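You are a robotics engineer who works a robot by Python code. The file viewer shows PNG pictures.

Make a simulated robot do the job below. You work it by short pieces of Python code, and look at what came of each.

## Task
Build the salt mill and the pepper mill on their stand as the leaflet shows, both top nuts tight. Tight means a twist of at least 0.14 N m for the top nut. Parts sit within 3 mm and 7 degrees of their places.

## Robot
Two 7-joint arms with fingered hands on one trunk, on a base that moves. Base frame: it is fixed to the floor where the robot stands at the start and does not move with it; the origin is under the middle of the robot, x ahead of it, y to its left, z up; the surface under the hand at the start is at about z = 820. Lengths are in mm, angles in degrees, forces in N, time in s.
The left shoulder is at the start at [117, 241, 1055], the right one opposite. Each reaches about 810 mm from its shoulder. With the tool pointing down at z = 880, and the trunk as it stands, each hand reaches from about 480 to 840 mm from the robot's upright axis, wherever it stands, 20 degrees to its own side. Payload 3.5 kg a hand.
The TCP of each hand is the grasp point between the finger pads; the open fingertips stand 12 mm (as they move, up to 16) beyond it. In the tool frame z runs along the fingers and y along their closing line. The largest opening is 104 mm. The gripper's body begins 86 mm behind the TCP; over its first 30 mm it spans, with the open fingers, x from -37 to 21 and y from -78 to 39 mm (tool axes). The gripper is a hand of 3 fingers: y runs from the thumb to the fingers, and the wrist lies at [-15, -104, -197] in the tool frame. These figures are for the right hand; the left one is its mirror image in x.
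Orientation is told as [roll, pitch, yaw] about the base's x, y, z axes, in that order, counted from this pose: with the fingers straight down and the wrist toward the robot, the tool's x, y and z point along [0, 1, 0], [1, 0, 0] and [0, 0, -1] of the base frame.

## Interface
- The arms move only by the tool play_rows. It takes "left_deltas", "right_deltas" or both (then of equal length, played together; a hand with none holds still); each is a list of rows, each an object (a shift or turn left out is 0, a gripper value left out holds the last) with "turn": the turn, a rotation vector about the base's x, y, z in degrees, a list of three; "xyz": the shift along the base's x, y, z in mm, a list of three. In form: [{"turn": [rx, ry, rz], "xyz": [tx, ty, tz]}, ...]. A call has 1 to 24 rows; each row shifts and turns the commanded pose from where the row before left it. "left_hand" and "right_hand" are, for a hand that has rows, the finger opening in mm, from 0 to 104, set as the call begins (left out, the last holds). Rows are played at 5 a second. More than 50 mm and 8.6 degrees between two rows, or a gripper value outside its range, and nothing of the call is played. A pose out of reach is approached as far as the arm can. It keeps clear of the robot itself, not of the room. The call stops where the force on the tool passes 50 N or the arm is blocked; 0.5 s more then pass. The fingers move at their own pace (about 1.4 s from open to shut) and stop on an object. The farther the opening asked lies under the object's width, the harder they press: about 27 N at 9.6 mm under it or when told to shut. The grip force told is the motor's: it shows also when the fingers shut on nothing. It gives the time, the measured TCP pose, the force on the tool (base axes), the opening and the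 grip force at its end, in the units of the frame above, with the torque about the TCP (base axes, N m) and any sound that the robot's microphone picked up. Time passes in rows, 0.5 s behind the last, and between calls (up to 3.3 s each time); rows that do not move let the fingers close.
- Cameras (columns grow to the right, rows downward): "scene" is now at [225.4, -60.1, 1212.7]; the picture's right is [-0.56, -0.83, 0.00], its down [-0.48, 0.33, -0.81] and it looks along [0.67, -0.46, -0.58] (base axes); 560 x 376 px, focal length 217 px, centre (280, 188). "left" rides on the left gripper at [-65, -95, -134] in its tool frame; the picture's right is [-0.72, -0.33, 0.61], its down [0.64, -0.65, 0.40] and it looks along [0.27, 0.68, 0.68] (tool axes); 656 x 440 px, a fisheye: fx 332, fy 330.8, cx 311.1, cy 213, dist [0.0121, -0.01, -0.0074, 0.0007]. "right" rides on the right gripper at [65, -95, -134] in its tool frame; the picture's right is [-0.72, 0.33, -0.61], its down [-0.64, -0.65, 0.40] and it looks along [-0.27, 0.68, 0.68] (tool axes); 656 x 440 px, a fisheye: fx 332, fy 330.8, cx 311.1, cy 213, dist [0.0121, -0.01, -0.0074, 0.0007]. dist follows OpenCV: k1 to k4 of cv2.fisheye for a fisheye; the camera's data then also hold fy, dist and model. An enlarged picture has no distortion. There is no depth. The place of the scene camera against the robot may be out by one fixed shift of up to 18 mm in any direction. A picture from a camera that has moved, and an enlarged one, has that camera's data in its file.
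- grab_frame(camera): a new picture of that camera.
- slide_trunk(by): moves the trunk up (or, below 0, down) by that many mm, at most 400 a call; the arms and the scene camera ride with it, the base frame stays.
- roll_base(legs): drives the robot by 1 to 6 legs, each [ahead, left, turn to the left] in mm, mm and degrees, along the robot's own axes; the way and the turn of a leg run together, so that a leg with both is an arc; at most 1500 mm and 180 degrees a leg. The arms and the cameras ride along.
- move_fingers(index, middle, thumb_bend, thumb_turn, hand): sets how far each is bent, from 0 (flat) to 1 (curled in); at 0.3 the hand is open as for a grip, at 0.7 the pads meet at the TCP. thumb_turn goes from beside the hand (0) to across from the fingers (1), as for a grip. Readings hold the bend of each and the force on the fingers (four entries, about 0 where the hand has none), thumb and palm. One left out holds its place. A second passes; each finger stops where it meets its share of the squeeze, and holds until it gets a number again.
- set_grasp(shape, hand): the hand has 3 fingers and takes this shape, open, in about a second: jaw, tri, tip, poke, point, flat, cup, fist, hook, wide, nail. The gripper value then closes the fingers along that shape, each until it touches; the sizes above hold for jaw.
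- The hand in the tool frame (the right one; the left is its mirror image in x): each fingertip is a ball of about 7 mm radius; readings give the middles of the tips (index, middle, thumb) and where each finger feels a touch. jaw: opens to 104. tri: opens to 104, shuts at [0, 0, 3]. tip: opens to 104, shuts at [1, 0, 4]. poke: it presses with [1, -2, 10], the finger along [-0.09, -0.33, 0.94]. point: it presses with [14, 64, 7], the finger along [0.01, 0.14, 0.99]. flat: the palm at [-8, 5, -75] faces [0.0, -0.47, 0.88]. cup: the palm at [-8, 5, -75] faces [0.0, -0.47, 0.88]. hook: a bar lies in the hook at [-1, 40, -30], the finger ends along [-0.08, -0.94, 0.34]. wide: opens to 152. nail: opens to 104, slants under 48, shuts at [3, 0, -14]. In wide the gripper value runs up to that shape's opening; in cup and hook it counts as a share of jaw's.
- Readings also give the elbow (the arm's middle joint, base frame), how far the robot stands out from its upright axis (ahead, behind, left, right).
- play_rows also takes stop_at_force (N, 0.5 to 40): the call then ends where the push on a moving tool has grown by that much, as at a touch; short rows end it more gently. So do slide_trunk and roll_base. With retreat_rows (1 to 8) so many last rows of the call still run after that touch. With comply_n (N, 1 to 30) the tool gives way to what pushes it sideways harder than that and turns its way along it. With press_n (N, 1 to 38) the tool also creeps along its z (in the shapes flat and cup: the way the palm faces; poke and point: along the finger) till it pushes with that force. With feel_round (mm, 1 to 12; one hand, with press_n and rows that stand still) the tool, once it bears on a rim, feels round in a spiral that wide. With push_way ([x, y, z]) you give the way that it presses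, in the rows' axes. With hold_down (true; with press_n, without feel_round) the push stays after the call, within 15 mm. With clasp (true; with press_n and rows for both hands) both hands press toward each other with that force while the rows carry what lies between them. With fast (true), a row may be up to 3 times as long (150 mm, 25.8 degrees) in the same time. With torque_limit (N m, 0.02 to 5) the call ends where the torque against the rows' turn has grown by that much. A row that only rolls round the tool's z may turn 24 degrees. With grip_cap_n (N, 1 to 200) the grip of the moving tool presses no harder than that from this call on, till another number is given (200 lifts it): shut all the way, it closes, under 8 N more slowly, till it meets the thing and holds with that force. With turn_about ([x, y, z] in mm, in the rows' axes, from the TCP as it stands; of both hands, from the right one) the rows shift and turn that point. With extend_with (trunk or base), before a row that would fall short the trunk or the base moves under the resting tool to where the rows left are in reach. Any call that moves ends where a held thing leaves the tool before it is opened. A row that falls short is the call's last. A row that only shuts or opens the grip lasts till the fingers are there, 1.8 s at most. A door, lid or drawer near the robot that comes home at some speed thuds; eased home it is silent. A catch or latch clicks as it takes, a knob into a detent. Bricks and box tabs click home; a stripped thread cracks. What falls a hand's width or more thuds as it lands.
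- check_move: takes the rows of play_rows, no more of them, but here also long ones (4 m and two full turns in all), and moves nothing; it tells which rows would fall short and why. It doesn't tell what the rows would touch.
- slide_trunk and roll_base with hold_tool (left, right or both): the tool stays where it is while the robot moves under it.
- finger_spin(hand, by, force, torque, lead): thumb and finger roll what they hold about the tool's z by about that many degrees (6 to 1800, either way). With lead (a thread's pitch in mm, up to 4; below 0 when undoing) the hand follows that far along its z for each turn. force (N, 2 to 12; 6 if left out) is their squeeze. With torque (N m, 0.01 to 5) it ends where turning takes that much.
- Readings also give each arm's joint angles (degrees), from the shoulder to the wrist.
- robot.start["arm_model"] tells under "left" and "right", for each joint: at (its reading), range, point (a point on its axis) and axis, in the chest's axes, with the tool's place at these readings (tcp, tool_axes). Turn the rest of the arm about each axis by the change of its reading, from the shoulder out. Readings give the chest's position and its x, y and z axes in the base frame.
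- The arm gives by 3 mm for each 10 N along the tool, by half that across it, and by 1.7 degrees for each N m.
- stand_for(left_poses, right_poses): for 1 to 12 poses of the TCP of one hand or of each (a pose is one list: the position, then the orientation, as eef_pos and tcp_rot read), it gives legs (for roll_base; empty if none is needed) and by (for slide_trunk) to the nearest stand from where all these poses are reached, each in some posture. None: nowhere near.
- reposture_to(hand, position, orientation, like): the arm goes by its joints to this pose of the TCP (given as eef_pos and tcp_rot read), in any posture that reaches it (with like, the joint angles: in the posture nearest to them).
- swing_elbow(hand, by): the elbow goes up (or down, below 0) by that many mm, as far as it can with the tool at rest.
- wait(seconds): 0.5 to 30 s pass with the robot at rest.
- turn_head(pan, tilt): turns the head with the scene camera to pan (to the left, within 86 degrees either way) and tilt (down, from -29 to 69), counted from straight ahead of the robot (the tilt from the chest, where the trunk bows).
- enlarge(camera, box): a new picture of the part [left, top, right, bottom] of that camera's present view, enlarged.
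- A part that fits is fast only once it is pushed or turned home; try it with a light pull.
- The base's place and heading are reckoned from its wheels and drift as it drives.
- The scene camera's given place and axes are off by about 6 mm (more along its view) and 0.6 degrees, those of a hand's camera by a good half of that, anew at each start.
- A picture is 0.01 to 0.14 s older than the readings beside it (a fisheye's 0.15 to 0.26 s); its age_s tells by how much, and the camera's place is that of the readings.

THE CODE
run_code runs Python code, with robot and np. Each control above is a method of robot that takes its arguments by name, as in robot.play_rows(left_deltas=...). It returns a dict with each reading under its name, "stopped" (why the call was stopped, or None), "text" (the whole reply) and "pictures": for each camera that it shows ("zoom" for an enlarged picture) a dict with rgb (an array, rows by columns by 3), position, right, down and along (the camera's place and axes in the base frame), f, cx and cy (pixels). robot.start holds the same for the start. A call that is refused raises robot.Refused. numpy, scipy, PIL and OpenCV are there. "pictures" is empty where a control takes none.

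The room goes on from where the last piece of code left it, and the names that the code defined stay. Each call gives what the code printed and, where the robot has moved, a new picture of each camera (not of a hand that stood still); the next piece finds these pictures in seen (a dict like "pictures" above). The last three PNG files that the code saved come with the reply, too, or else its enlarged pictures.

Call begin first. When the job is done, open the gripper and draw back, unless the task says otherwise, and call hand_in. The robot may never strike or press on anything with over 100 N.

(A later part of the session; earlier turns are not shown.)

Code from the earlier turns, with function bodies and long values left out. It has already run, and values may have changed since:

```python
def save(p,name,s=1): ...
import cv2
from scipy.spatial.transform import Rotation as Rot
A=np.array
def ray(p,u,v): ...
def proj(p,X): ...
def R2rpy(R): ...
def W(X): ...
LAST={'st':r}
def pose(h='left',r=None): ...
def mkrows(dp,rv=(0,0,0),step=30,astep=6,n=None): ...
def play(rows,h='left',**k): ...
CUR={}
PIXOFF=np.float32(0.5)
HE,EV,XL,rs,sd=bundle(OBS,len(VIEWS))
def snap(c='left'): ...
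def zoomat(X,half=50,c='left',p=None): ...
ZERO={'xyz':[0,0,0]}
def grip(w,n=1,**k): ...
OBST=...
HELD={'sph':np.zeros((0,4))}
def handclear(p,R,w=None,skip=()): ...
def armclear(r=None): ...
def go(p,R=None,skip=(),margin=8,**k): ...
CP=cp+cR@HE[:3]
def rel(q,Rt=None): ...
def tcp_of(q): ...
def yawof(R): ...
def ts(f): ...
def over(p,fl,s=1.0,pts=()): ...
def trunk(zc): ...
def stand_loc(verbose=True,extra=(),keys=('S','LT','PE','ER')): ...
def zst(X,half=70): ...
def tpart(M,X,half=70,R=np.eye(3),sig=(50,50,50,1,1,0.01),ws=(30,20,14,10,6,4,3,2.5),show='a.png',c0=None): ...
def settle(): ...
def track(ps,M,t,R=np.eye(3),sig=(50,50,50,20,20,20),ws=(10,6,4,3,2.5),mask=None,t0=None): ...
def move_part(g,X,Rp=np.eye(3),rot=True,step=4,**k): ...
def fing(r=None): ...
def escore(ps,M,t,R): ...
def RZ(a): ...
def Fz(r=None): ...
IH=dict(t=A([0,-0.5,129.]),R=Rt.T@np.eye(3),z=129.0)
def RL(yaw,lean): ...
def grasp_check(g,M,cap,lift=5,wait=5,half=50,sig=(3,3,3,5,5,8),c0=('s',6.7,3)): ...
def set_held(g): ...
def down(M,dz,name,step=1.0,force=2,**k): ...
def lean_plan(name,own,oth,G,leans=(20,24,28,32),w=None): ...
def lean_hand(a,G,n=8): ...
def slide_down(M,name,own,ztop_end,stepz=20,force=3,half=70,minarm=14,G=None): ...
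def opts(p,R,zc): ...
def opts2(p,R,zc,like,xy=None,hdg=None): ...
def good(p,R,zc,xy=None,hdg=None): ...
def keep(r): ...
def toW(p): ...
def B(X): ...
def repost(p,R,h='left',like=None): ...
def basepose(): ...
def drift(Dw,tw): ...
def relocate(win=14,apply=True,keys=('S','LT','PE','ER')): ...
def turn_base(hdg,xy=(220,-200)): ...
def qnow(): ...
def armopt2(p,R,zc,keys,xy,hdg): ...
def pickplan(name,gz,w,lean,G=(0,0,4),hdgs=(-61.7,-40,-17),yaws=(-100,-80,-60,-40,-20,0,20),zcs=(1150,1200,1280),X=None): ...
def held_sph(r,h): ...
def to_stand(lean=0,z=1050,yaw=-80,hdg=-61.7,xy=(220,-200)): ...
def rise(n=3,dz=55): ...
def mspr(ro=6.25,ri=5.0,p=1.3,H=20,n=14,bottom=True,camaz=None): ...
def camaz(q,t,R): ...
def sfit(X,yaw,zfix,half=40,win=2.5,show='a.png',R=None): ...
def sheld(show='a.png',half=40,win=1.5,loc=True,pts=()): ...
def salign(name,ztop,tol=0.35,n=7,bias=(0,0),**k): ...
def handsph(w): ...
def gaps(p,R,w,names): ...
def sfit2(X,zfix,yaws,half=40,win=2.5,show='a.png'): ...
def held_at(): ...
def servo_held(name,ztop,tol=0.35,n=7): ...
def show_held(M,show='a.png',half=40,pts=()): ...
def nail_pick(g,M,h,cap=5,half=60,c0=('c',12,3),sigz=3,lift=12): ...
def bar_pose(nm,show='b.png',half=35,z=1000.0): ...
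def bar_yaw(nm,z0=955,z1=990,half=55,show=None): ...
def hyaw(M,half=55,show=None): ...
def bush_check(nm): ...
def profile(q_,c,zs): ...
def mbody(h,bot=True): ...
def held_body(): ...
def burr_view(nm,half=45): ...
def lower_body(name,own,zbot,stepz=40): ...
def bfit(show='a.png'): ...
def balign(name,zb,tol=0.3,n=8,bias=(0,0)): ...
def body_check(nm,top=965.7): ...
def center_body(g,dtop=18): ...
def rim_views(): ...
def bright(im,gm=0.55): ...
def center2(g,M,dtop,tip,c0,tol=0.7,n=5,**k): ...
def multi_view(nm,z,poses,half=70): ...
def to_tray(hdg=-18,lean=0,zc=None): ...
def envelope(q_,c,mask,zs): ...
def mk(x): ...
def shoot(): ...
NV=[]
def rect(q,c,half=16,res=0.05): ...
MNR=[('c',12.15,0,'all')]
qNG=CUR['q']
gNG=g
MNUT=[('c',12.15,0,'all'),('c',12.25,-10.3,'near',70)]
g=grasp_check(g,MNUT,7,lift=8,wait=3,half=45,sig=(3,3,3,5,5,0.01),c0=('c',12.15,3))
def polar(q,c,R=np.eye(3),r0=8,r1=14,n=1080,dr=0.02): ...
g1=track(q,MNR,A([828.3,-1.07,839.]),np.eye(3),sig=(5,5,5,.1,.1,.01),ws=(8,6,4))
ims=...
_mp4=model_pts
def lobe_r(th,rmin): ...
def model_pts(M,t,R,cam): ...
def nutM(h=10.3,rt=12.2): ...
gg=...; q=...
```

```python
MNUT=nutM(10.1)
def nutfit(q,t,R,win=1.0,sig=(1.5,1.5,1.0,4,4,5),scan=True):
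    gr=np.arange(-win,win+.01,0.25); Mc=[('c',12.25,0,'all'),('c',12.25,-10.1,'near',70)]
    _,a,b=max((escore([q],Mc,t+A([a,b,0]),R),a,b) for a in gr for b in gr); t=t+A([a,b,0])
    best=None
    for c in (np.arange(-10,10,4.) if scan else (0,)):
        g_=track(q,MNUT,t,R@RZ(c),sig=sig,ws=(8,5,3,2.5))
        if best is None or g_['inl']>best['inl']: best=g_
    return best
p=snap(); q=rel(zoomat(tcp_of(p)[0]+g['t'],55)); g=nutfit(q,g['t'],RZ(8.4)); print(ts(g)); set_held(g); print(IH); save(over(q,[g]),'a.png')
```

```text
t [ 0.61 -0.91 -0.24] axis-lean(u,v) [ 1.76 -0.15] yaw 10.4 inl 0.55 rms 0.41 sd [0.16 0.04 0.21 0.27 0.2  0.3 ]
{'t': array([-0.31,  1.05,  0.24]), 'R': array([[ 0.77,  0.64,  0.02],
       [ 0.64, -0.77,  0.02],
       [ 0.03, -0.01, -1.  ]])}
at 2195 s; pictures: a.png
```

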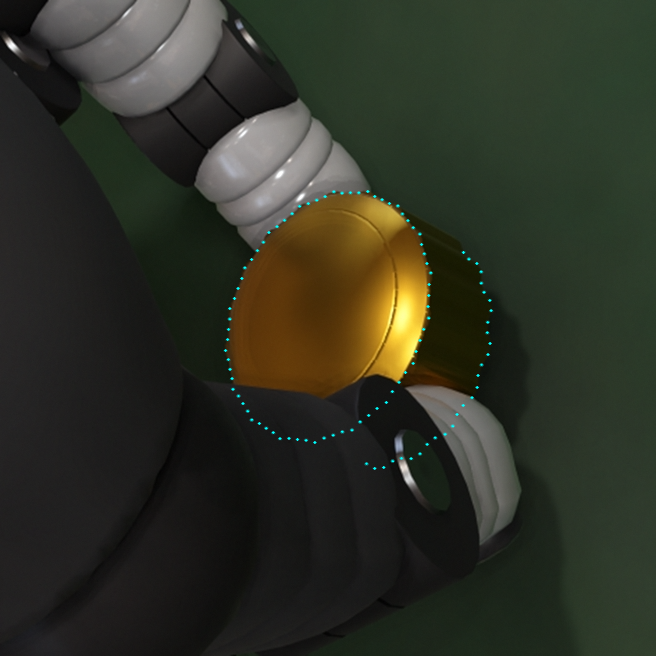

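```python
def tipover(q,tips,Rt):
    im=q['rgb'].copy(); o=A(q['position'])
    for T in tips:
        X=Rt@A(T); n=(o-X)/np.linalg.norm(o-X); e1=np.cross([0,0,1],n);e1/=np.linalg.norm(e1);e2=np.cross(n,e1); a=np.linspace(0,2*np.pi,50)[:,None]
        for u,v in proj(q,X+7.0*(np.cos(a)*e1+np.sin(a)*e2)): cv2.circle(im,(int(u),int(v)),1,(255,0,0),-1)
    return im
Rt=tcp_of(CUR['left'])[1]
for k in range(3): settle(); fing(); print(LAST['st']['left_touch'])
qq=qNG; im1=tipover(qq,[[0.2,28.9,3.8],[0,-30.2,2.5]],Rt); im2=tipover(q,[[-1.1,16.0,4.1],[-0.6,-18,2.5]],Rt)
save(np.hstack([im1,im2]),'a.png')
```

```text
w 20.8 gf 6.9 [[-1.1, 16.0, 4.1], [7.1, -1.8, -59.1], [-1.7, -17.8, 2.4]] [6.5, 0.1, 0.0, 0.0, 6.6, 0.0] F [-0.25  0.55 -0.4 ]
[[-1.2, 11.2, 3.1], None, [-2.1, -13.1, 2.7]]
w 20.8 gf 6.8 [[-1.1, 16.0, 4.1], [7.1, -1.8, -59.1], [-1.7, -17.8, 2.4]] [6.6, 0.1, 0.0, 0.0, 6.5, 0.1] F [-0.61  0.6  -0.6 ]
[[-0.3, 11.5, 4.4], None, [-1.7, -13.2, 2.7]]
w 19.9 gf 6.4 [[-1.1, 16.0, 4.1], [7.1, -1.8, -59.1], [-0.9, -18.1, 3.3]] [6.9, 0.0, 0.1, 0.0, 6.9, 0.1] F [-0.52 -0.79  0.1 ]
[[-1.0, 10.6, 4.1], None, [-1.4, -12.3, 2.8]]
at 2197 s; pictures: scene, a.png
```

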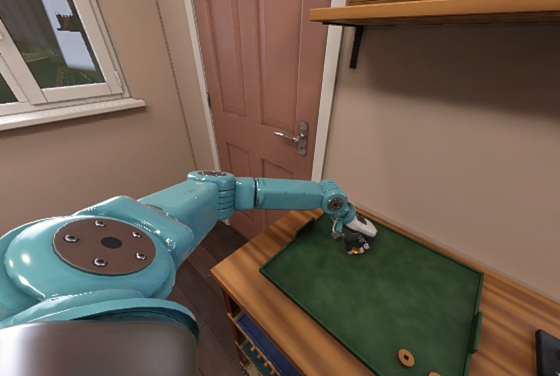

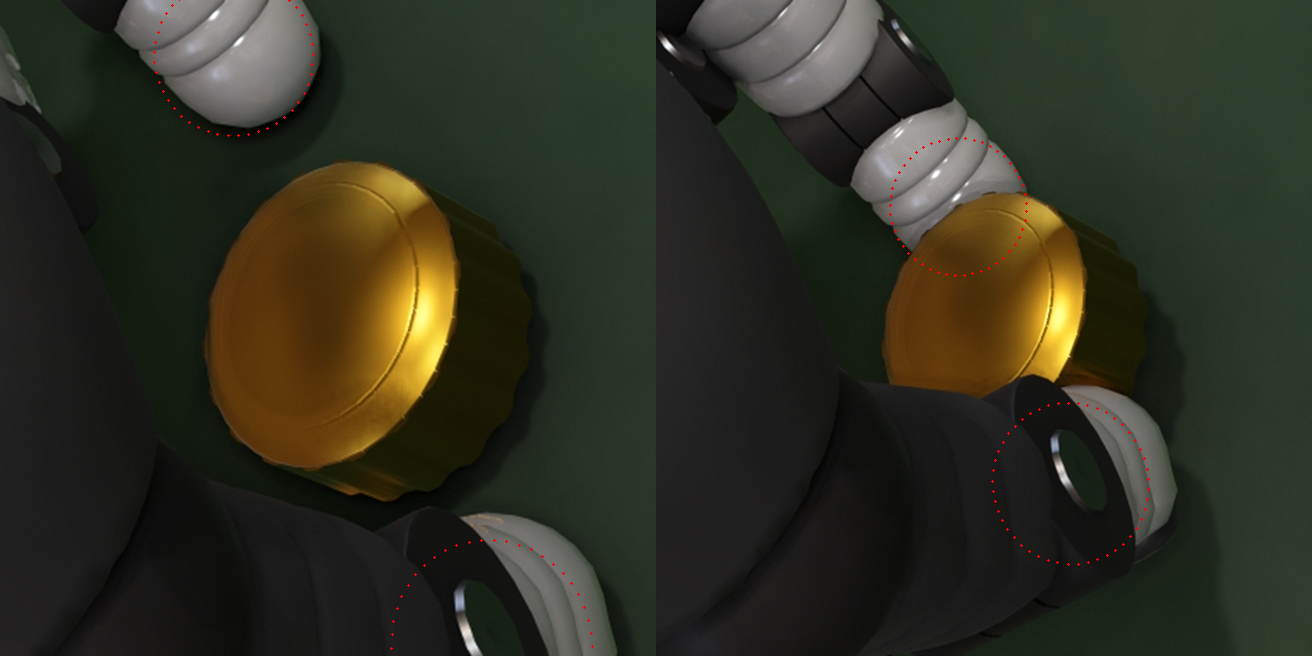

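```python
OBST.pop('nut1'); HELD['sph']=A([[0,0,5,13.5]])
r=play(mkrows((0,0,30),step=6),stop_at_force=3); rise(2,55)
to_stand(0,z=1052,yaw=-80)
go((865,-390,1052),RL(-80,0),step=15); trunk(1170); print(pose()[0],qnow(),armclear())
for zc in (1120,1150,1170,1200,1230):
    print(zc,[(yw,good((879,-577,1018),RL(yw,0),zc)[0]) for yw in (-20,-40,-60,-80,-100,-120)])
print([(yw,round(handclear((879,-577,1012),RL(yw,0),w=26,skip=('bP','shP'))[0])) for yw in (0,-20,-40,-60,-80,-100,-120)])
```

```text
[829.47  -2.9  933.1 ] [-0.16 -0.62 -0.6 ] (np.float64(236.39193684085748), 'hd9') [ 63.3  58.5 -59.5  91.2  73.6 -54.4  -0.7]
[829.3   -2.53 989.1 ] [ 0.23 -0.99 -1.1 ] (np.float64(191.44061951938681), 'shelf') [ 68.5  59.4 -56.9  93.4  76.2 -61.9   0.4]
q [ 67.2 115.7 -66.1 112.1 116.6 -48.3 -27.5]
base (array([ 215.39, -201.26,    0.  ]), np.float64(-61.08777220348156)) None
relocate ['S', 'LT', 'PE', 'ER'] seen-true [1.14 1.01 0.  ] fix [-0.6   0.05 -0.1 ]
loc ['S', 'LT', 'PE', 'ER'] dx [ 0.03  0.07 -0.27  0.01 -0.02 -0.02] maxres 0.26 TCP [ 831.76 -257.24 1052.36] [  0.06  -0.03 -79.76]
w 18.2 gf 6.9 [[-0.4, 16.6, 4.3], [7.1, -1.8, -59.1], [-0.2, -17.5, 2.5]] [6.8, 0.0, 0.0, 0.1, 6.7, 0.0] F [ 0.16  0.84 -0.5 ]
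[ 865.4  -389.11 1053.2 ] [ 67.7  87.2 -41.8  96.9  96.6 -70.4  -9.6] (np.float64(108.83912874173302), 'shelf')
1120 [(-20, 34), (-40, 44), (-60, 48), (-80, 48), (-100, 33), (-120, 2)]
1150 [(-20, 36), (-40, 46), (-60, 51), (-80, 47), (-100, 31), (-120, -99)]
1170 [(-20, 38), (-40, 48), (-60, 52), (-80, 45), (-100, 29), (-120, -99)]
1200 [(-20, 41), (-40, 50), (-60, 51), (-80, 42), (-100, 25), (-120, -99)]
1230 [(-20, 44), (-40, 51), (-60, 48), (-80, 38), (-100, 18), (-120, -99)]
[(0, 46), (-20, 39), (-40, 38), (-60, 42), (-80, 56), (-100, 59), (-120, 64)]
at 2217 s; pictures: scene, right, left, 4839_zoom.png, 4840_zoom.png, 4841_zoom.png
```

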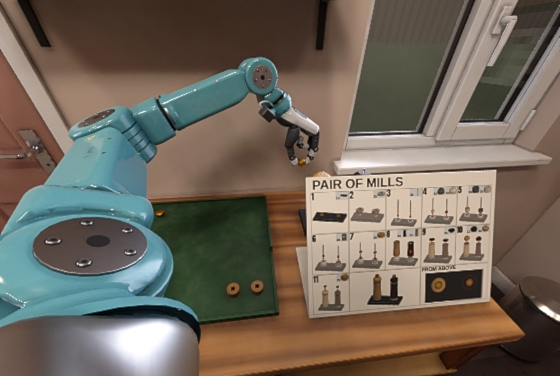

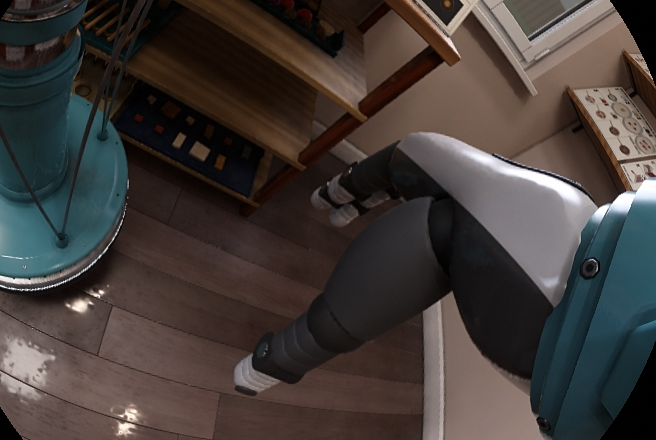

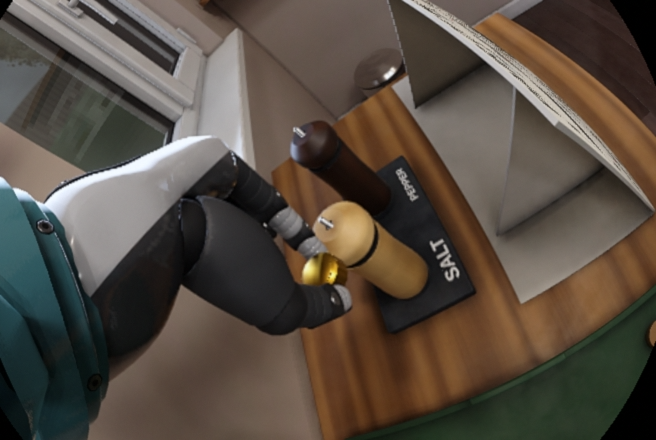

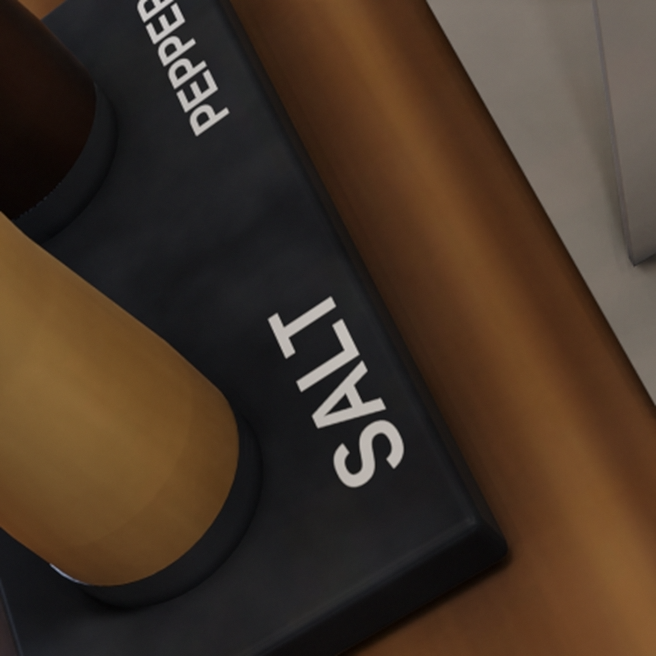

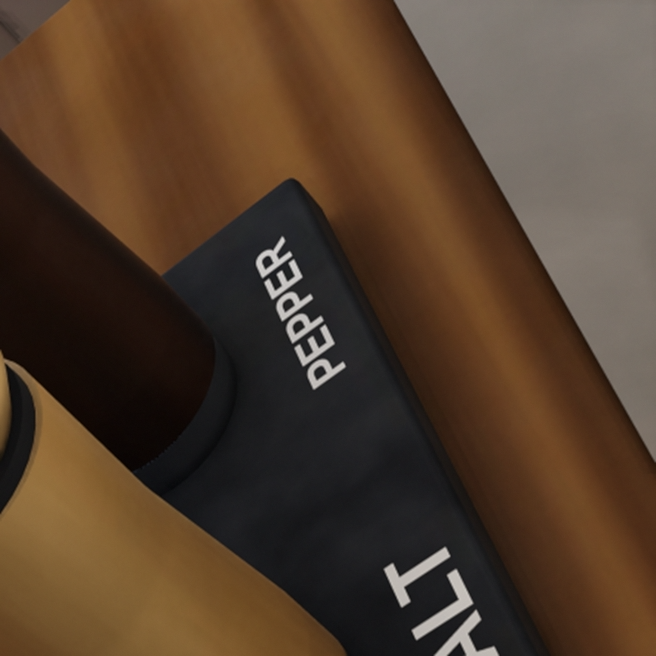

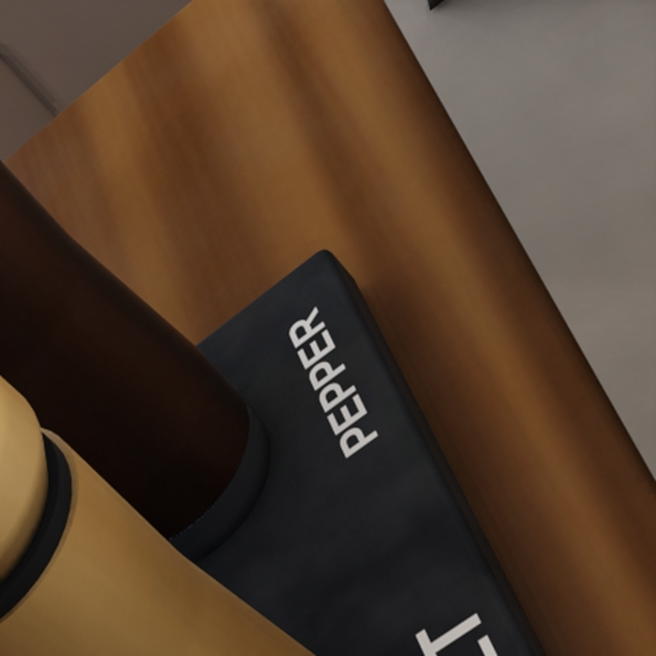

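```python
ps=toW(robot.grab_frame(camera='scene')['pictures']['scene']); u,v=proj(ps,pose()[0]); print(u,v)
z1=robot.enlarge(camera='scene',box=[u-22,v-16,u+22,v+16])['pictures']['zoom']; save(z1,'b.png')
def nfit(half=55,show='a.png',scan=True,sig=(1.2,1.2,0.6,3,3,5),win=1.0,loc=True):
    if loc: stand_loc(False)
    pt,Rt=CUR['pt'],CUR['Rt']; t=pt+Rt@IH['t']; R=Rt@IH['R']; q=zst(t,half); CUR['q']=q
    g=nutfit(q,t,R,win=win,sig=sig,scan=scan)
    if g['inl']>0.35: IH.update(t=Rt.T@(g['t']-pt),R=Rt.T@g['R'])
    if show: save(over(q,[g]),show)
    return g
g=nfit(); print(ts(g),IH['t'],np.degrees(IH['R'][:2,2]))
```

```text
298.3901204559139 163.0169835898954
t [ 867.75 -391.   1053.23] axis-lean(u,v) [ 1.77 -2.54] yaw -30.8 inl 0.51 rms 0.37 sd [0.11 0.14 0.22 0.25 0.18 0.3 ] [0.76 1.14 0.03] [1.47 2.87]
at 2217 s; pictures: b.png, a.png
```

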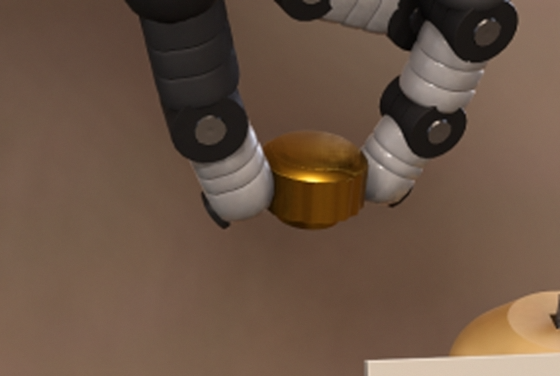

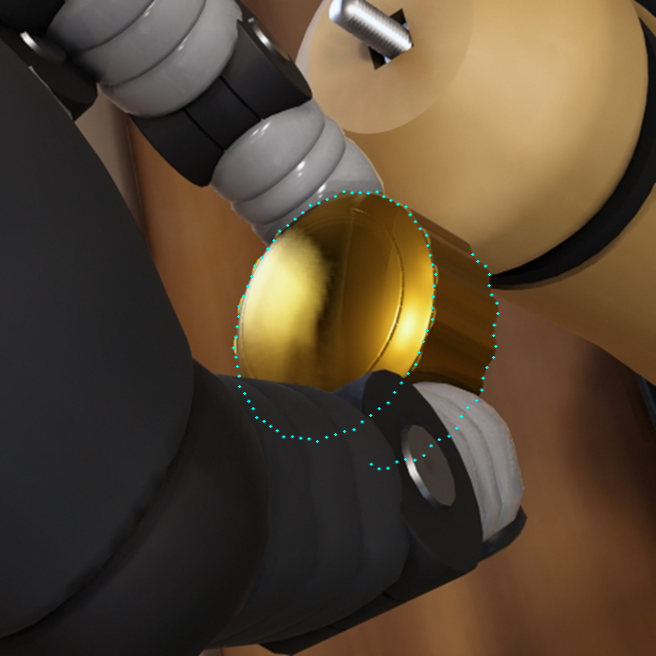

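```python
SC=0.983
def lobe_r(th,rmin): return np.maximum(12.02+np.clip(0.31*np.cos(18*th),-0.27,0.27),rmin)
MNUT=nutM(9.95,12.0)
def nutfit(q,t,R,win=1.0,sig=(1.5,1.5,1.0,4,4,5),scan=True):
    gr=np.arange(-win,win+.01,0.25); Mc=[('c',12.05,0,'all'),('c',12.05,-9.95,'near',70)]
    _,a,b=max((escore([q],Mc,t+A([a,b,0]),R),a,b) for a in gr for b in gr); t=t+A([a,b,0])
    best=None
    for c in (np.arange(-10,10,4.) if scan else (0,)):
        g_=track(q,MNUT,t,R@RZ(c),sig=sig,ws=(8,5,3,2.5))
        if best is None or g_['inl']>best['inl']: best=g_
    return best
IH['t']=CP+SC*(IH['t']-CP); g=nfit(); print(ts(g),IH['t'],np.degrees(IH['R'][:2,2]))
zs_=toW(z1); o=A(zs_['position']); d=g['t']-o; print(o,np.degrees(np.arcsin(d[2]/np.linalg.norm(d))),np.linalg.norm(d),zs_['f']/np.linalg.norm(d))
# slide the model onto the picture
Mc=[('c',12.1,-9.95,'near',85),('c',12.1,0,'near',85),('sil',12.2,0,12.2,-9.95)]
dd=np.linalg.norm(d); o_,dr=ray(zs_,316,167); t0=o_+dr*dd
gs=track(zs_,Mc,t0,g['R'],sig=(3,3,3,1,1,0.01),ws=(8,6,4,3)); print(ts(gs))
im=over(zs_,[dict(gs,M=Mc+[('c',7,-14,'near',90)])],s=3); save(np.hstack([im[330:760,720:1200],cv2.resize(bright(zs_['rgb'],0.8),None,fx=3,fy=3,interpolation=cv2.INTER_CUBIC)[330:760,720:1200]]),'b.png',1.4)
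```

```text
t [ 866.23 -389.38 1055.71] axis-lean(u,v) [ 1.73 -2.68] yaw -30.7 inl 0.50 rms 0.37 sd [0.11 0.14 0.22 0.24 0.18 0.3 ] [-0.43 -0.72 -2.46] [1.41 3.  ]
[ 361.95 -285.78 1328.7 ] -27.935130948056706 582.7143953279286 4.371953087869592
t [ 866.87 -397.   1059.34] axis-lean(u,v) [ 1.88 -2.27] yaw -30.7 inl 0.64 rms 0.38 sd [1.73 0.4  1.   0.4  0.65 0.01]
at 2217 s; pictures: a.png, b.png
```

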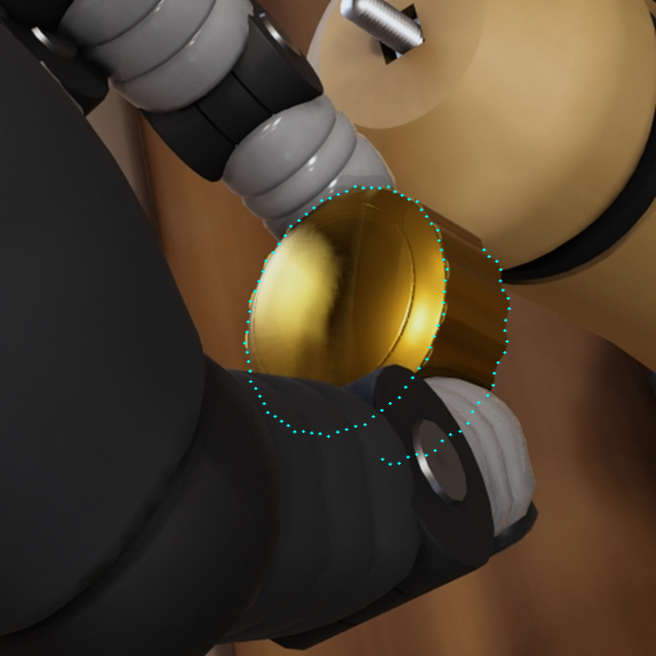

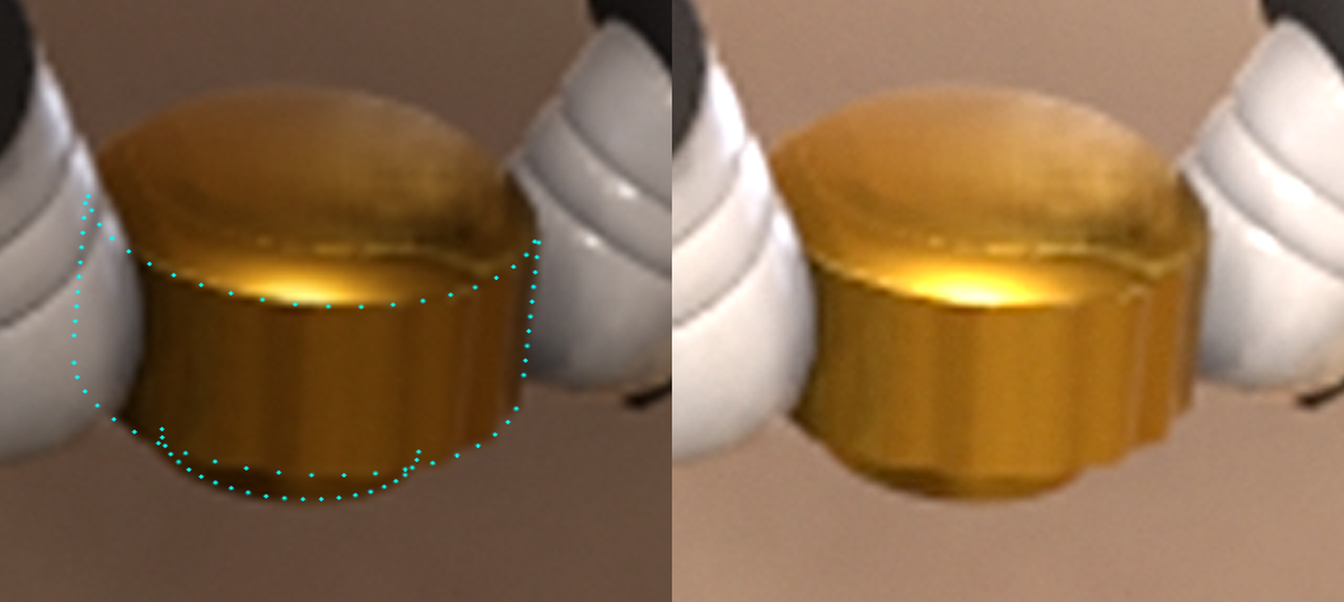

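```python
for zc in (1170,1200,1230):
    print(zc,[(yw,good((879,-457,1022),RL(yw,0),zc)[0]) for yw in (0,-20,-40,-60,-80,-100,-120,-135)])
print([(yw,round(handclear((879,-457,1013),RL(yw,0),w=26,skip=('bS','shS'))[0])) for yw in (0,-20,-40,-60,-80,-100,-120)])
trunk(1200)
go((878.5,-456.5,1045),RL(-40,0),step=10,skip=('bS',)); settle(); print(qnow(),armclear())
def nalign(name,zrim,tol=0.4,rtol=1.0,n=6,rot=True):
    tgt=A([*XL[name][:2],zrim]); zb=14
    for it in range(n):
        settle(); g=nfit(); e=g['t']-zb*g['R'][:,2]-(tgt-A([0,0,zb]))
        Rp=RZ(yawof(g['R'])); rv=Rot.from_matrix(Rp@g['R'].T).as_rotvec(degrees=True)
        print('  bottom err',e,'rot',rv,'inl %.2f'%g['inl'],'F',Fz(),'ih',IH['t'])
        if g['inl']<0.35: raise RuntimeError('bad fit')
        big=rot and np.abs(rv[:2]).max()>rtol
        if (np.hypot(*e[:2])<tol and abs(e[2])<1.2 and not big) or it==n-1: break
        if big: move_part(g,tgt,Rp,stop_at_force=3)
        else: play(mkrows(-e*(0.7 if np.linalg.norm(e)<1.2 else 1),step=4),stop_at_force=3)
    return g
g=nalign('tS',1016+14+3); fing()
```

```text
1170 [(0, 25), (-20, 35), (-40, 42), (-60, 47), (-80, 52), (-100, 49), (-120, 36), (-135, 25)]
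1200 [(0, 27), (-20, 38), (-40, 44), (-60, 49), (-80, 52), (-100, 50), (-120, 37), (-135, 24)]
1230 [(0, 30), (-20, 40), (-40, 46), (-60, 51), (-80, 51), (-100, 51), (-120, 35), (-135, 18)]
[(0, 47), (-20, 40), (-40, 39), (-60, 43), (-80, 56), (-100, 61), (-120, 64)]
[ 69.3  69.7 -44.5  98.7  57.8 -82.3  42.2] (np.float64(107.15405372129513), 'leaf')
  bottom err [-1.37  1.73 15.32] rot [-0.21 -3.19  0.  ] inl 0.54 F [-0.86  0.93 -1.  ] ih [-0.45 -0.73 -2.11]
  bottom err [ 0.46  0.59 -1.13] rot [ 0.42  0.04 -0.  ] inl 0.50 F [-0.53  0.2  -0.3 ] ih [-0.5  -0.89 -2.18]
  bottom err [ 0.8  -1.33 -0.2 ] rot [ 0.41  0.09 -0.  ] inl 0.51 F [ 0.02  0.45 -0.5 ] ih [-0.39 -0.68 -1.95]
  bottom err [0.15 0.09 0.38] rot [-0.26 -0.1   0.  ] inl 0.52 F [ 0.12  0.71 -0.3 ] ih [-0.36 -0.44 -1.78]
w 18.2 gf 6.7 [[-0.4, 16.6, 4.3], [7.1, -1.8, -59.1], [-1.1, -17.8, 3.0]] [6.7, 0.1, 0.1, 0.0, 6.5, 0.0] F [ 0.12  0.71 -0.3 ]
at 2226 s; pictures: scene, right, left, a.png
```

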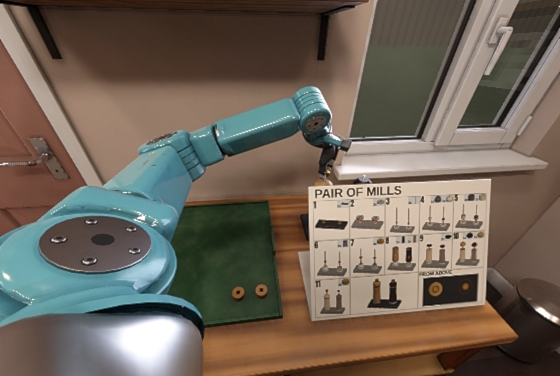

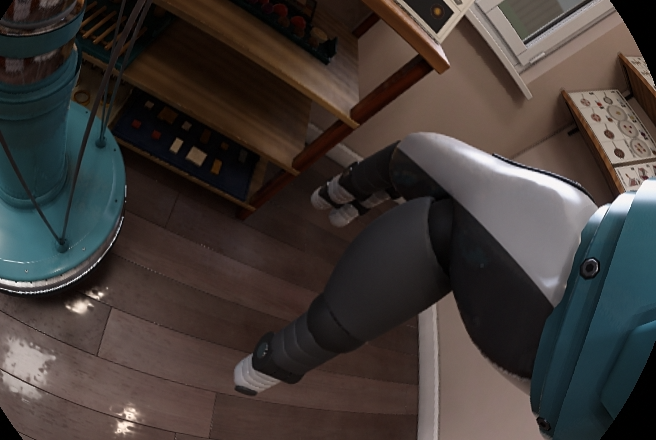

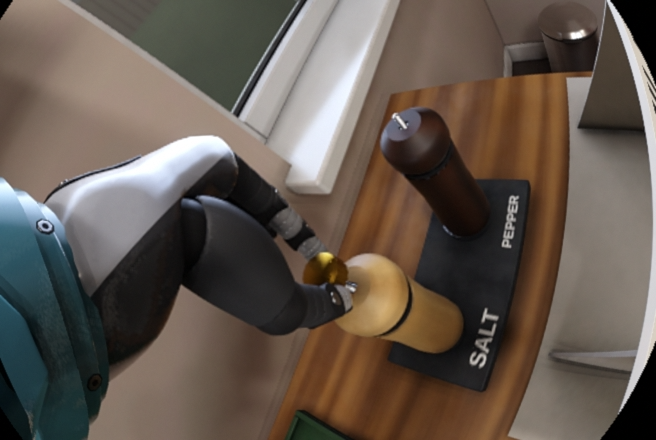

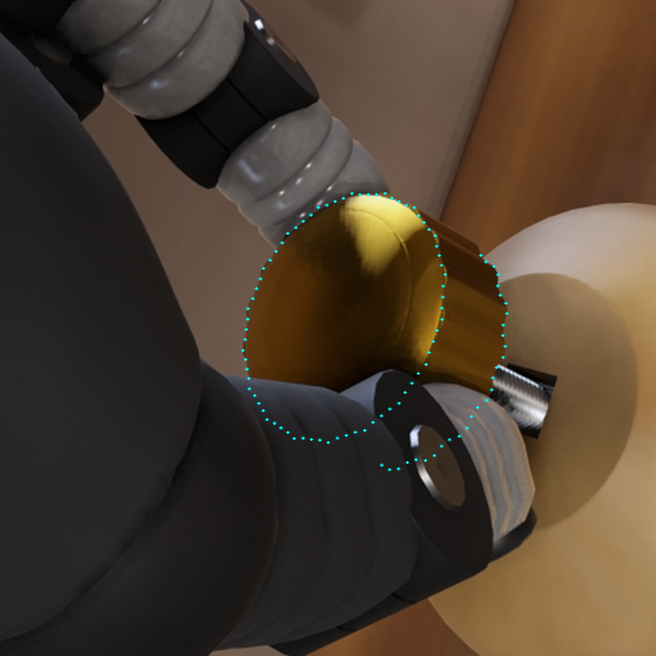

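```python
def nrep(name,**k):
    g=nfit(**k); b=g['t']-14*g['R'][:,2]-A([*XL[name][:2],0])
    print('bottom',b,'lean',np.degrees(g['R'][:2,2]),'yaw %.1f inl %.2f'%(yawof(g['R']),g['inl']),'F',Fz(),'ih',IH['t'],'TCP',CUR['pt']); return g
r=play(mkrows((0,0,-14),step=0.6),stop_at_force=1.8); r=keep(robot.wait(seconds=1.2)); print(r.get('sound')); g=nrep('tS'); fing()
```

```text
!! stopped in row 24 (left hand): the force on the tool changed by as much as was asked; the commanded pose now lies on the row's line, as far along as the tool got []
None
bottom [   0.96    0.09 1006.05] lean [0.28 0.18] yaw 9.8 inl 0.53 F [-0.35  0.28 -0.4 ] ih [-0.25 -0.4  -1.56] TCP [ 880.43 -456.79 1018.52]
w 18.2 gf 7.5 [[-0.4, 16.6, 4.3], [7.1, -1.8, -59.1], [-1.1, -17.8, 3.0]] [6.6, 0.0, 0.1, 0.0, 6.8, 0.1] F [-0.35  0.28 -0.4 ]
at 2233 s; pictures: scene, left, a.png
```

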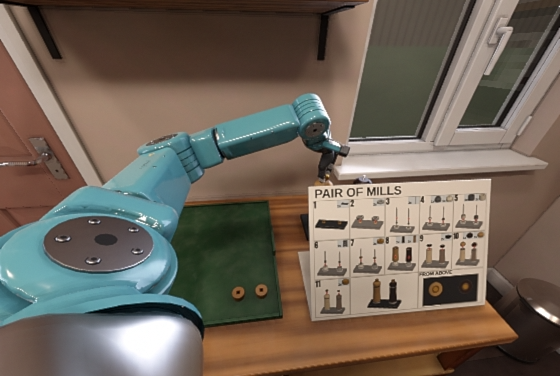

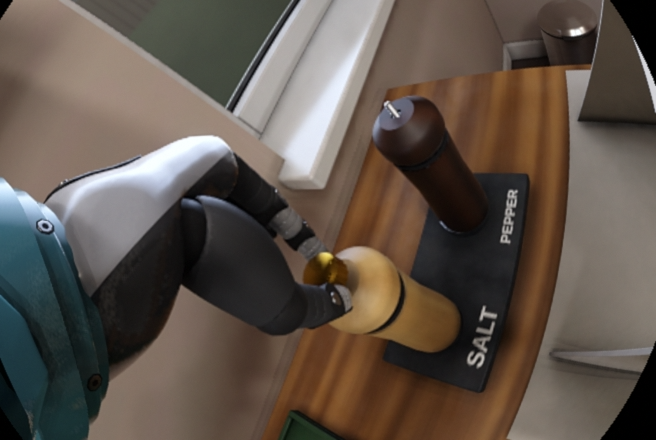

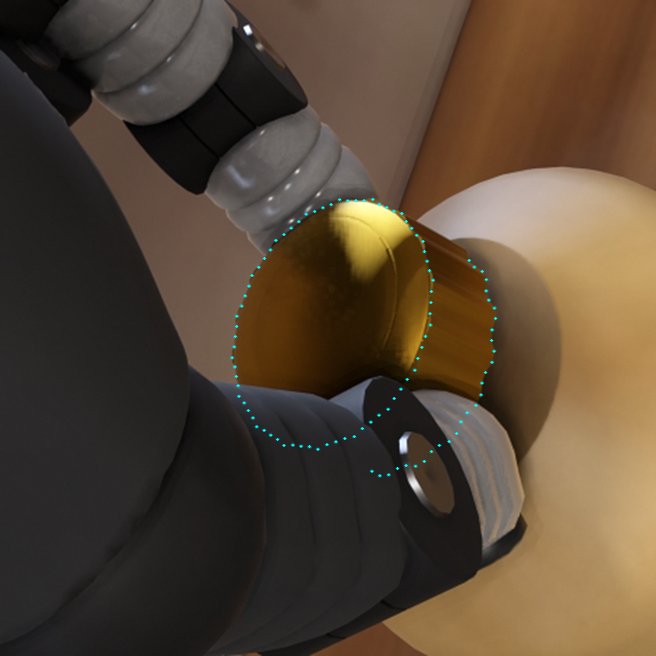

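```python
r=keep(robot.play_rows(left_deltas=[ZERO]*8,press_n=2)); print(r['left_mean force'],r['left_ft_torque'],r['left_touch'],[l for l in r['text'].split('\n') if 'allow' in l or 'sound' in l]); g=nrep('tS'); fing()
```

```text
[-0.2, 0.38, 1.71] [0.03, 0.02, 0.02] [[0.4, 11.4, 3.9], None, [-1.0, -11.8, 3.1]] ["left joints allow a turn about the tool's z of: [110.0, -130.0]"]
bottom [   0.99    0.16 1005.75] lean [-0.02  0.16] yaw 9.8 inl 0.52 F [ 0.25 -0.55  1.9 ] ih [-0.1  -0.09 -1.61] TCP [ 880.05 -456.65 1018.15]
w 18.2 gf 6.8 [[-0.4, 16.6, 4.3], [7.1, -1.8, -59.1], [-1.1, -17.8, 3.0]] [6.8, 0.1, 0.1, 0.1, 7.0, 0.0] F [ 0.25 -0.55  1.9 ]
at 2235 s; pictures: scene, a.png
```

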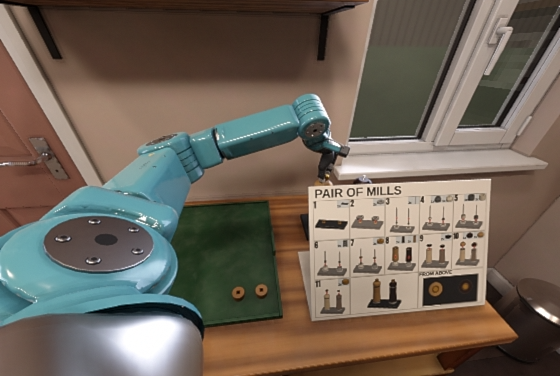

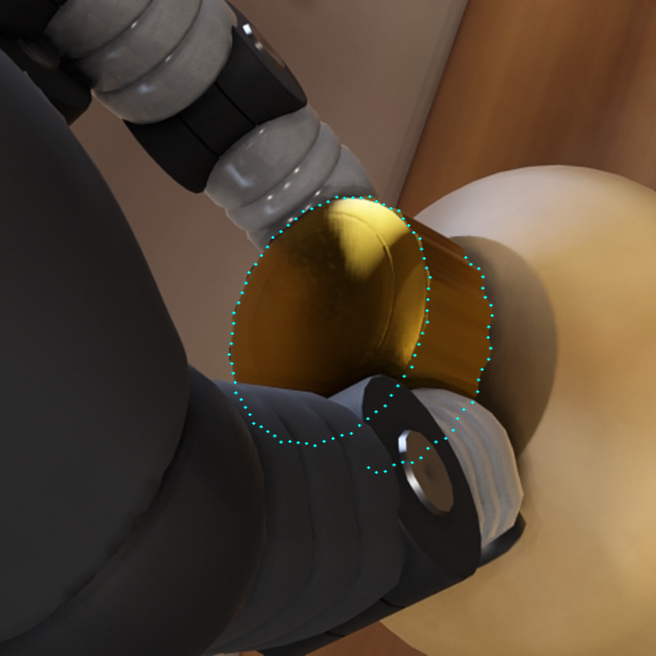

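```python
def tq(r=None):
    r=r or LAST['st']; return W(r['left_ft_torque'])
def extra(r):
    ks=('t:','left_','right_','trunk travel','robot x','stands out','chest ','head pan'); return [l for l in r['text'].split('\n') if not l.startswith(ks)]
r=keep(robot.play_rows(left_deltas=mkrows((0,0,0),(0,0,-75),n=20),press_n=2,torque_limit=0.12)); print(r['stopped'],r['left_ft_torque'],extra(r)); settle()
g=nrep('tS'); fing(); print(R2rpy(CUR['Rt']),qnow(),armclear())
```

```text
None [0.05, -0.01, 0.04] ["left joints allow a turn about the tool's z of: [30.0, -210.0]"]
bottom [   0.73    0.18 1006.21] lean [ 1.74 -0.86] yaw -64.6 inl 0.47 F [-0.45 -0.21  1.3 ] ih [-0.07 -0.79 -2.05] TCP [ 879.77 -457.75 1018.2 ]
w 18.2 gf 7.1 [[-0.4, 16.6, 4.3], [7.1, -1.8, -59.1], [-0.3, -17.5, 4.0]] [6.8, 0.1, 0.1, 0.0, 6.8, 0.0] F [-0.45 -0.21  1.3 ]
[   2.11   -2.52 -115.02] [ 69.8  61.8 -38.9  64.7  99.3 -84.3 -57.6] (np.float64(92.18399407431377), 'wall')
at 2240 s; pictures: scene, left, a.png
```

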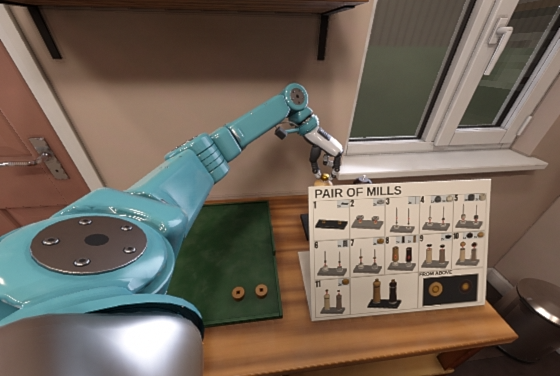

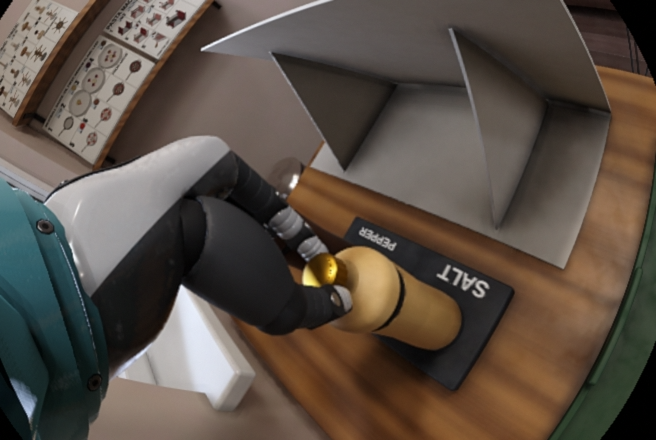

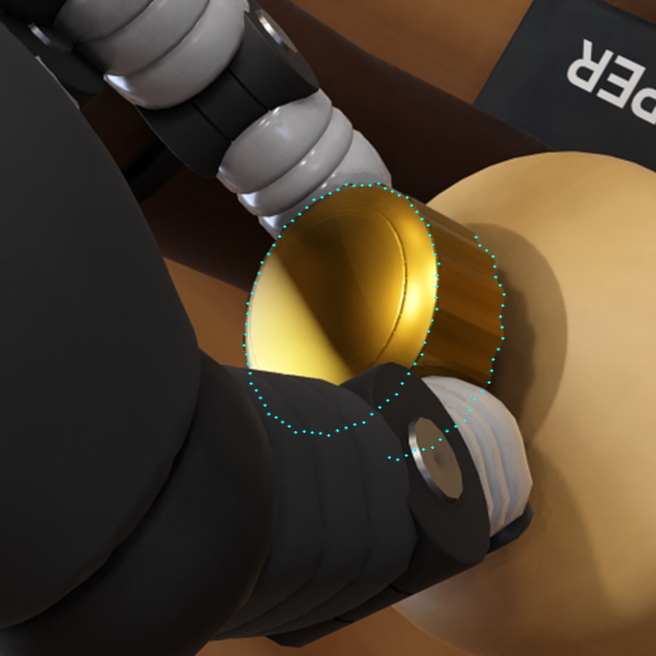

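```python
grip(34,3); settle(); fing(); HELD['sph']=np.zeros((0,4))
def nlook(name,zrim,half=55,show='a.png',fixxy=0.6):
    stand_loc(False); t=A([*XL[name][:2],zrim]); q=zst(t,half); CUR['q']=q; Mc=[('c',12.05,0,'all'),('c',12.05,-9.95,'near',70)]
    _,dz,a,b=max((escore([q],Mc,t+A([a,b,dz]),np.eye(3)),dz,a,b) for dz in np.arange(-3,3.1,0.3) for a in (-0.5,0,0.5) for b in (-0.5,0,0.5))
    g=nutfit(q,t+A([a,b,dz]),np.eye(3),win=0,sig=(fixxy,fixxy,2,3,3,5))
    print('nut rim',g['t']-A([*XL[name][:2],0]),'lean',np.degrees(g['R'][:2,2]),'yaw %.1f inl %.2f'%(yawof(g['R']),g['inl']),'in tool',CUR['Rt'].T@(g['t']-CUR['pt']),'rpy',R2rpy(CUR['Rt']))
    if show: save(over(q,[g]),show)
    return g
g=nlook('tS',1020.3,show='b.png')
def ncenter(name,zrim,yaw,dz=-1.3,tol=0.5,n=5):
    Rw=RL(yaw,0)
    for it in range(n):
        settle(); stand_loc(False); want=A([*XL[name][:2],zrim+dz])-Rw@A([-0.5,-0.4,0]); e=CUR['pt']-want; rv=Rot.from_matrix(Rw@CUR['Rt'].T).as_rotvec(degrees=True); print('  tcp err',e,'rot',rv)
        if (np.hypot(*e[:2])<tol and abs(e[2])<0.8 and np.abs(rv[:2]).max()<0.7 and abs(rv[2])<3) or it==n-1: break
        if np.abs(rv[:2]).max()>0.7 or abs(rv[2])>3: play(mkrows(-e,rv,step=2,astep=4),stop_at_force=3)
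        else: play(mkrows(-e*(0.7 if np.linalg.norm(e)<1.2 else 1),step=2),stop_at_force=3)
XL['nS']=A([879.3,-456.7,1016])
ncenter('nS',g['t'][2],-70); g=nlook('nS',g['t'][2]); fing()
```

```text
w 33.2 gf 0.0 [[0.6, 25.1, 4.1], [8.9, -3.9, -46.7], [0.6, -24.3, 3.2]] [0.0, 0.0, 0.1, 0.1, 0.0, 0.0] F [0.16 0.84 0.1 ]
nut rim [   0.56    0.03 1020.29] lean [ 0.74 -1.08] yaw -3.8 inl 0.51 in tool [-0.8  -0.57 -2.27] rpy [   2.13   -2.56 -115.07]
  tcp err [ 0.05 -0.88 -0.93] rot [ 2.71  2.06 45.  ]
  tcp err [-0.44  0.54  0.35] rot [ 0.19 -0.05  0.15]
  tcp err [0.13 0.5  0.17] rot [ 0.2  -0.05  0.16]
  tcp err [0.12 0.5  0.14] rot [ 0.19 -0.05  0.16]
  tcp err [ 0.15 -0.4  -0.21] rot [ 0.29 -0.11  0.19]
nut rim [   0.25    0.04 1019.89] lean [ 0.18 -0.46] yaw -3.6 inl 0.54 in tool [-0.26 -0.78 -1.1 ] rpy [ -0.2   -0.24 -70.19]
w 33.2 gf 0.0 [[0.6, 25.1, 4.1], [8.9, -3.9, -46.7], [0.6, -24.3, 3.2]] [0.1, 0.0, 0.0, 0.1, 0.0, 0.1] F [-0.01 -0.22 -0.6 ]
at 2250 s; pictures: scene, left, b.png, a.png
```

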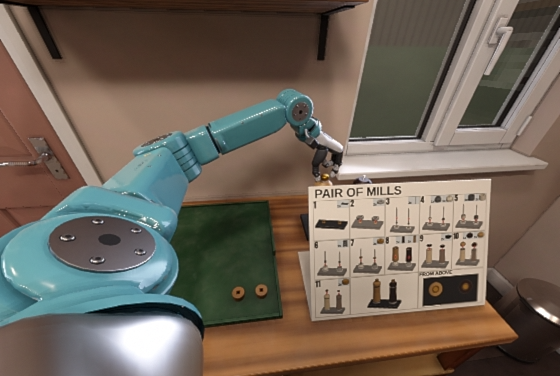

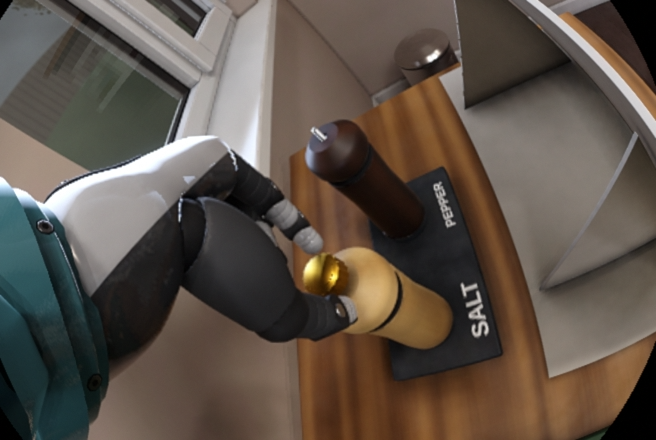

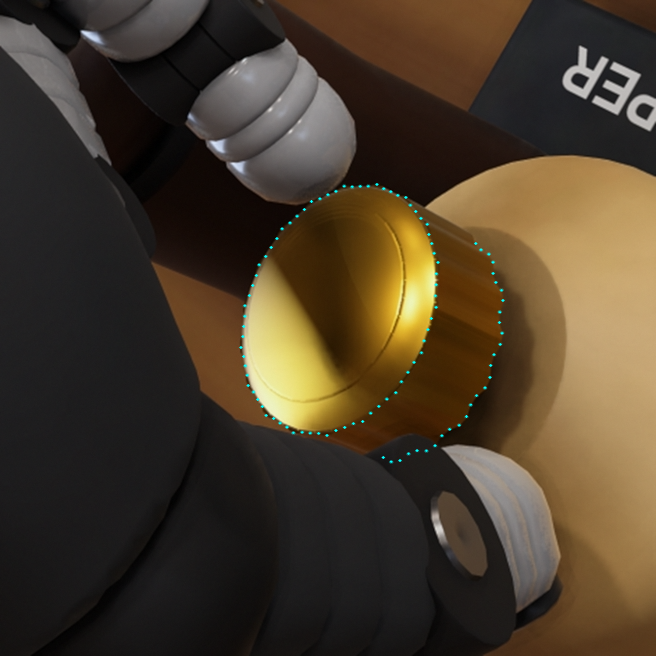

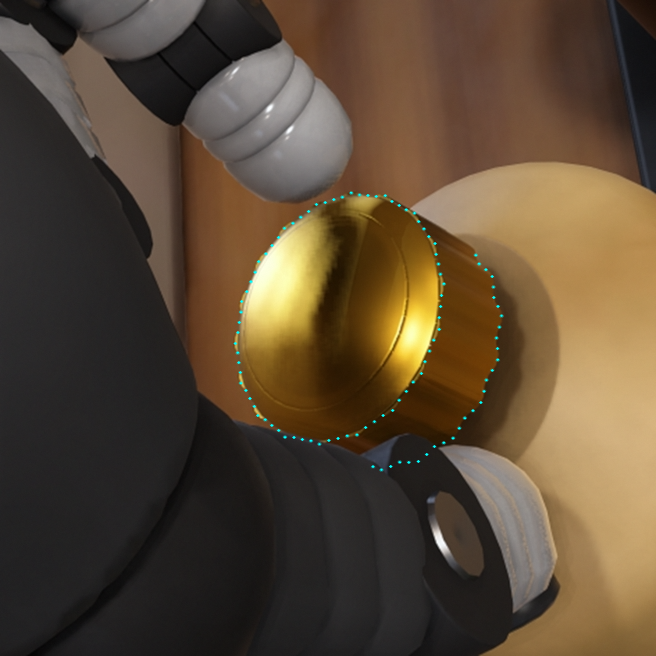

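```python
r=keep(robot.finger_spin(hand='left',by=180,force=6,lead=0.8,torque=0.08)); print(r['stopped'],extra(r),[l for l in r['text'].split('\n') if l.startswith(('t:','left_f','left_g'))]); fing()
g=nlook('nS',1019.8)
```

```text
None ['fingers rolled: 178.0', 'strokes: 6'] ['t: 2265.1', 'left_force: [0.0, 0.4, -0.1]', 'left_ft_torque: [-0.02, 0.0, -0.02]', 'left_grip_width: 25.7', 'left_gripper_force: 0.1', 'left_finger forces: [0.0, 0.1, 0.0, 0.0, 0.0, 0.0]', 'left_fingertips: [[-1.1, 20.1, 4.1], [8.7, -2.1, -51.9], [0.5, -22.3, 3.0]]']
w 25.7 gf 0.1 [[-1.1, 20.1, 4.1], [8.7, -2.1, -51.9], [0.5, -22.3, 3.0]] [0.0, 0.1, 0.0, 0.0, 0.0, 0.0] F [-0.17  0.36 -0.1 ]
nut rim [  -0.2    -0.08 1018.58] lean [ 0.52 -1.64] yaw -3.1 inl 0.50 in tool [-0.9  -0.62 -0.06] rpy [ -0.19  -0.21 -70.17]
at 2265 s; pictures: scene, left, a.png
```

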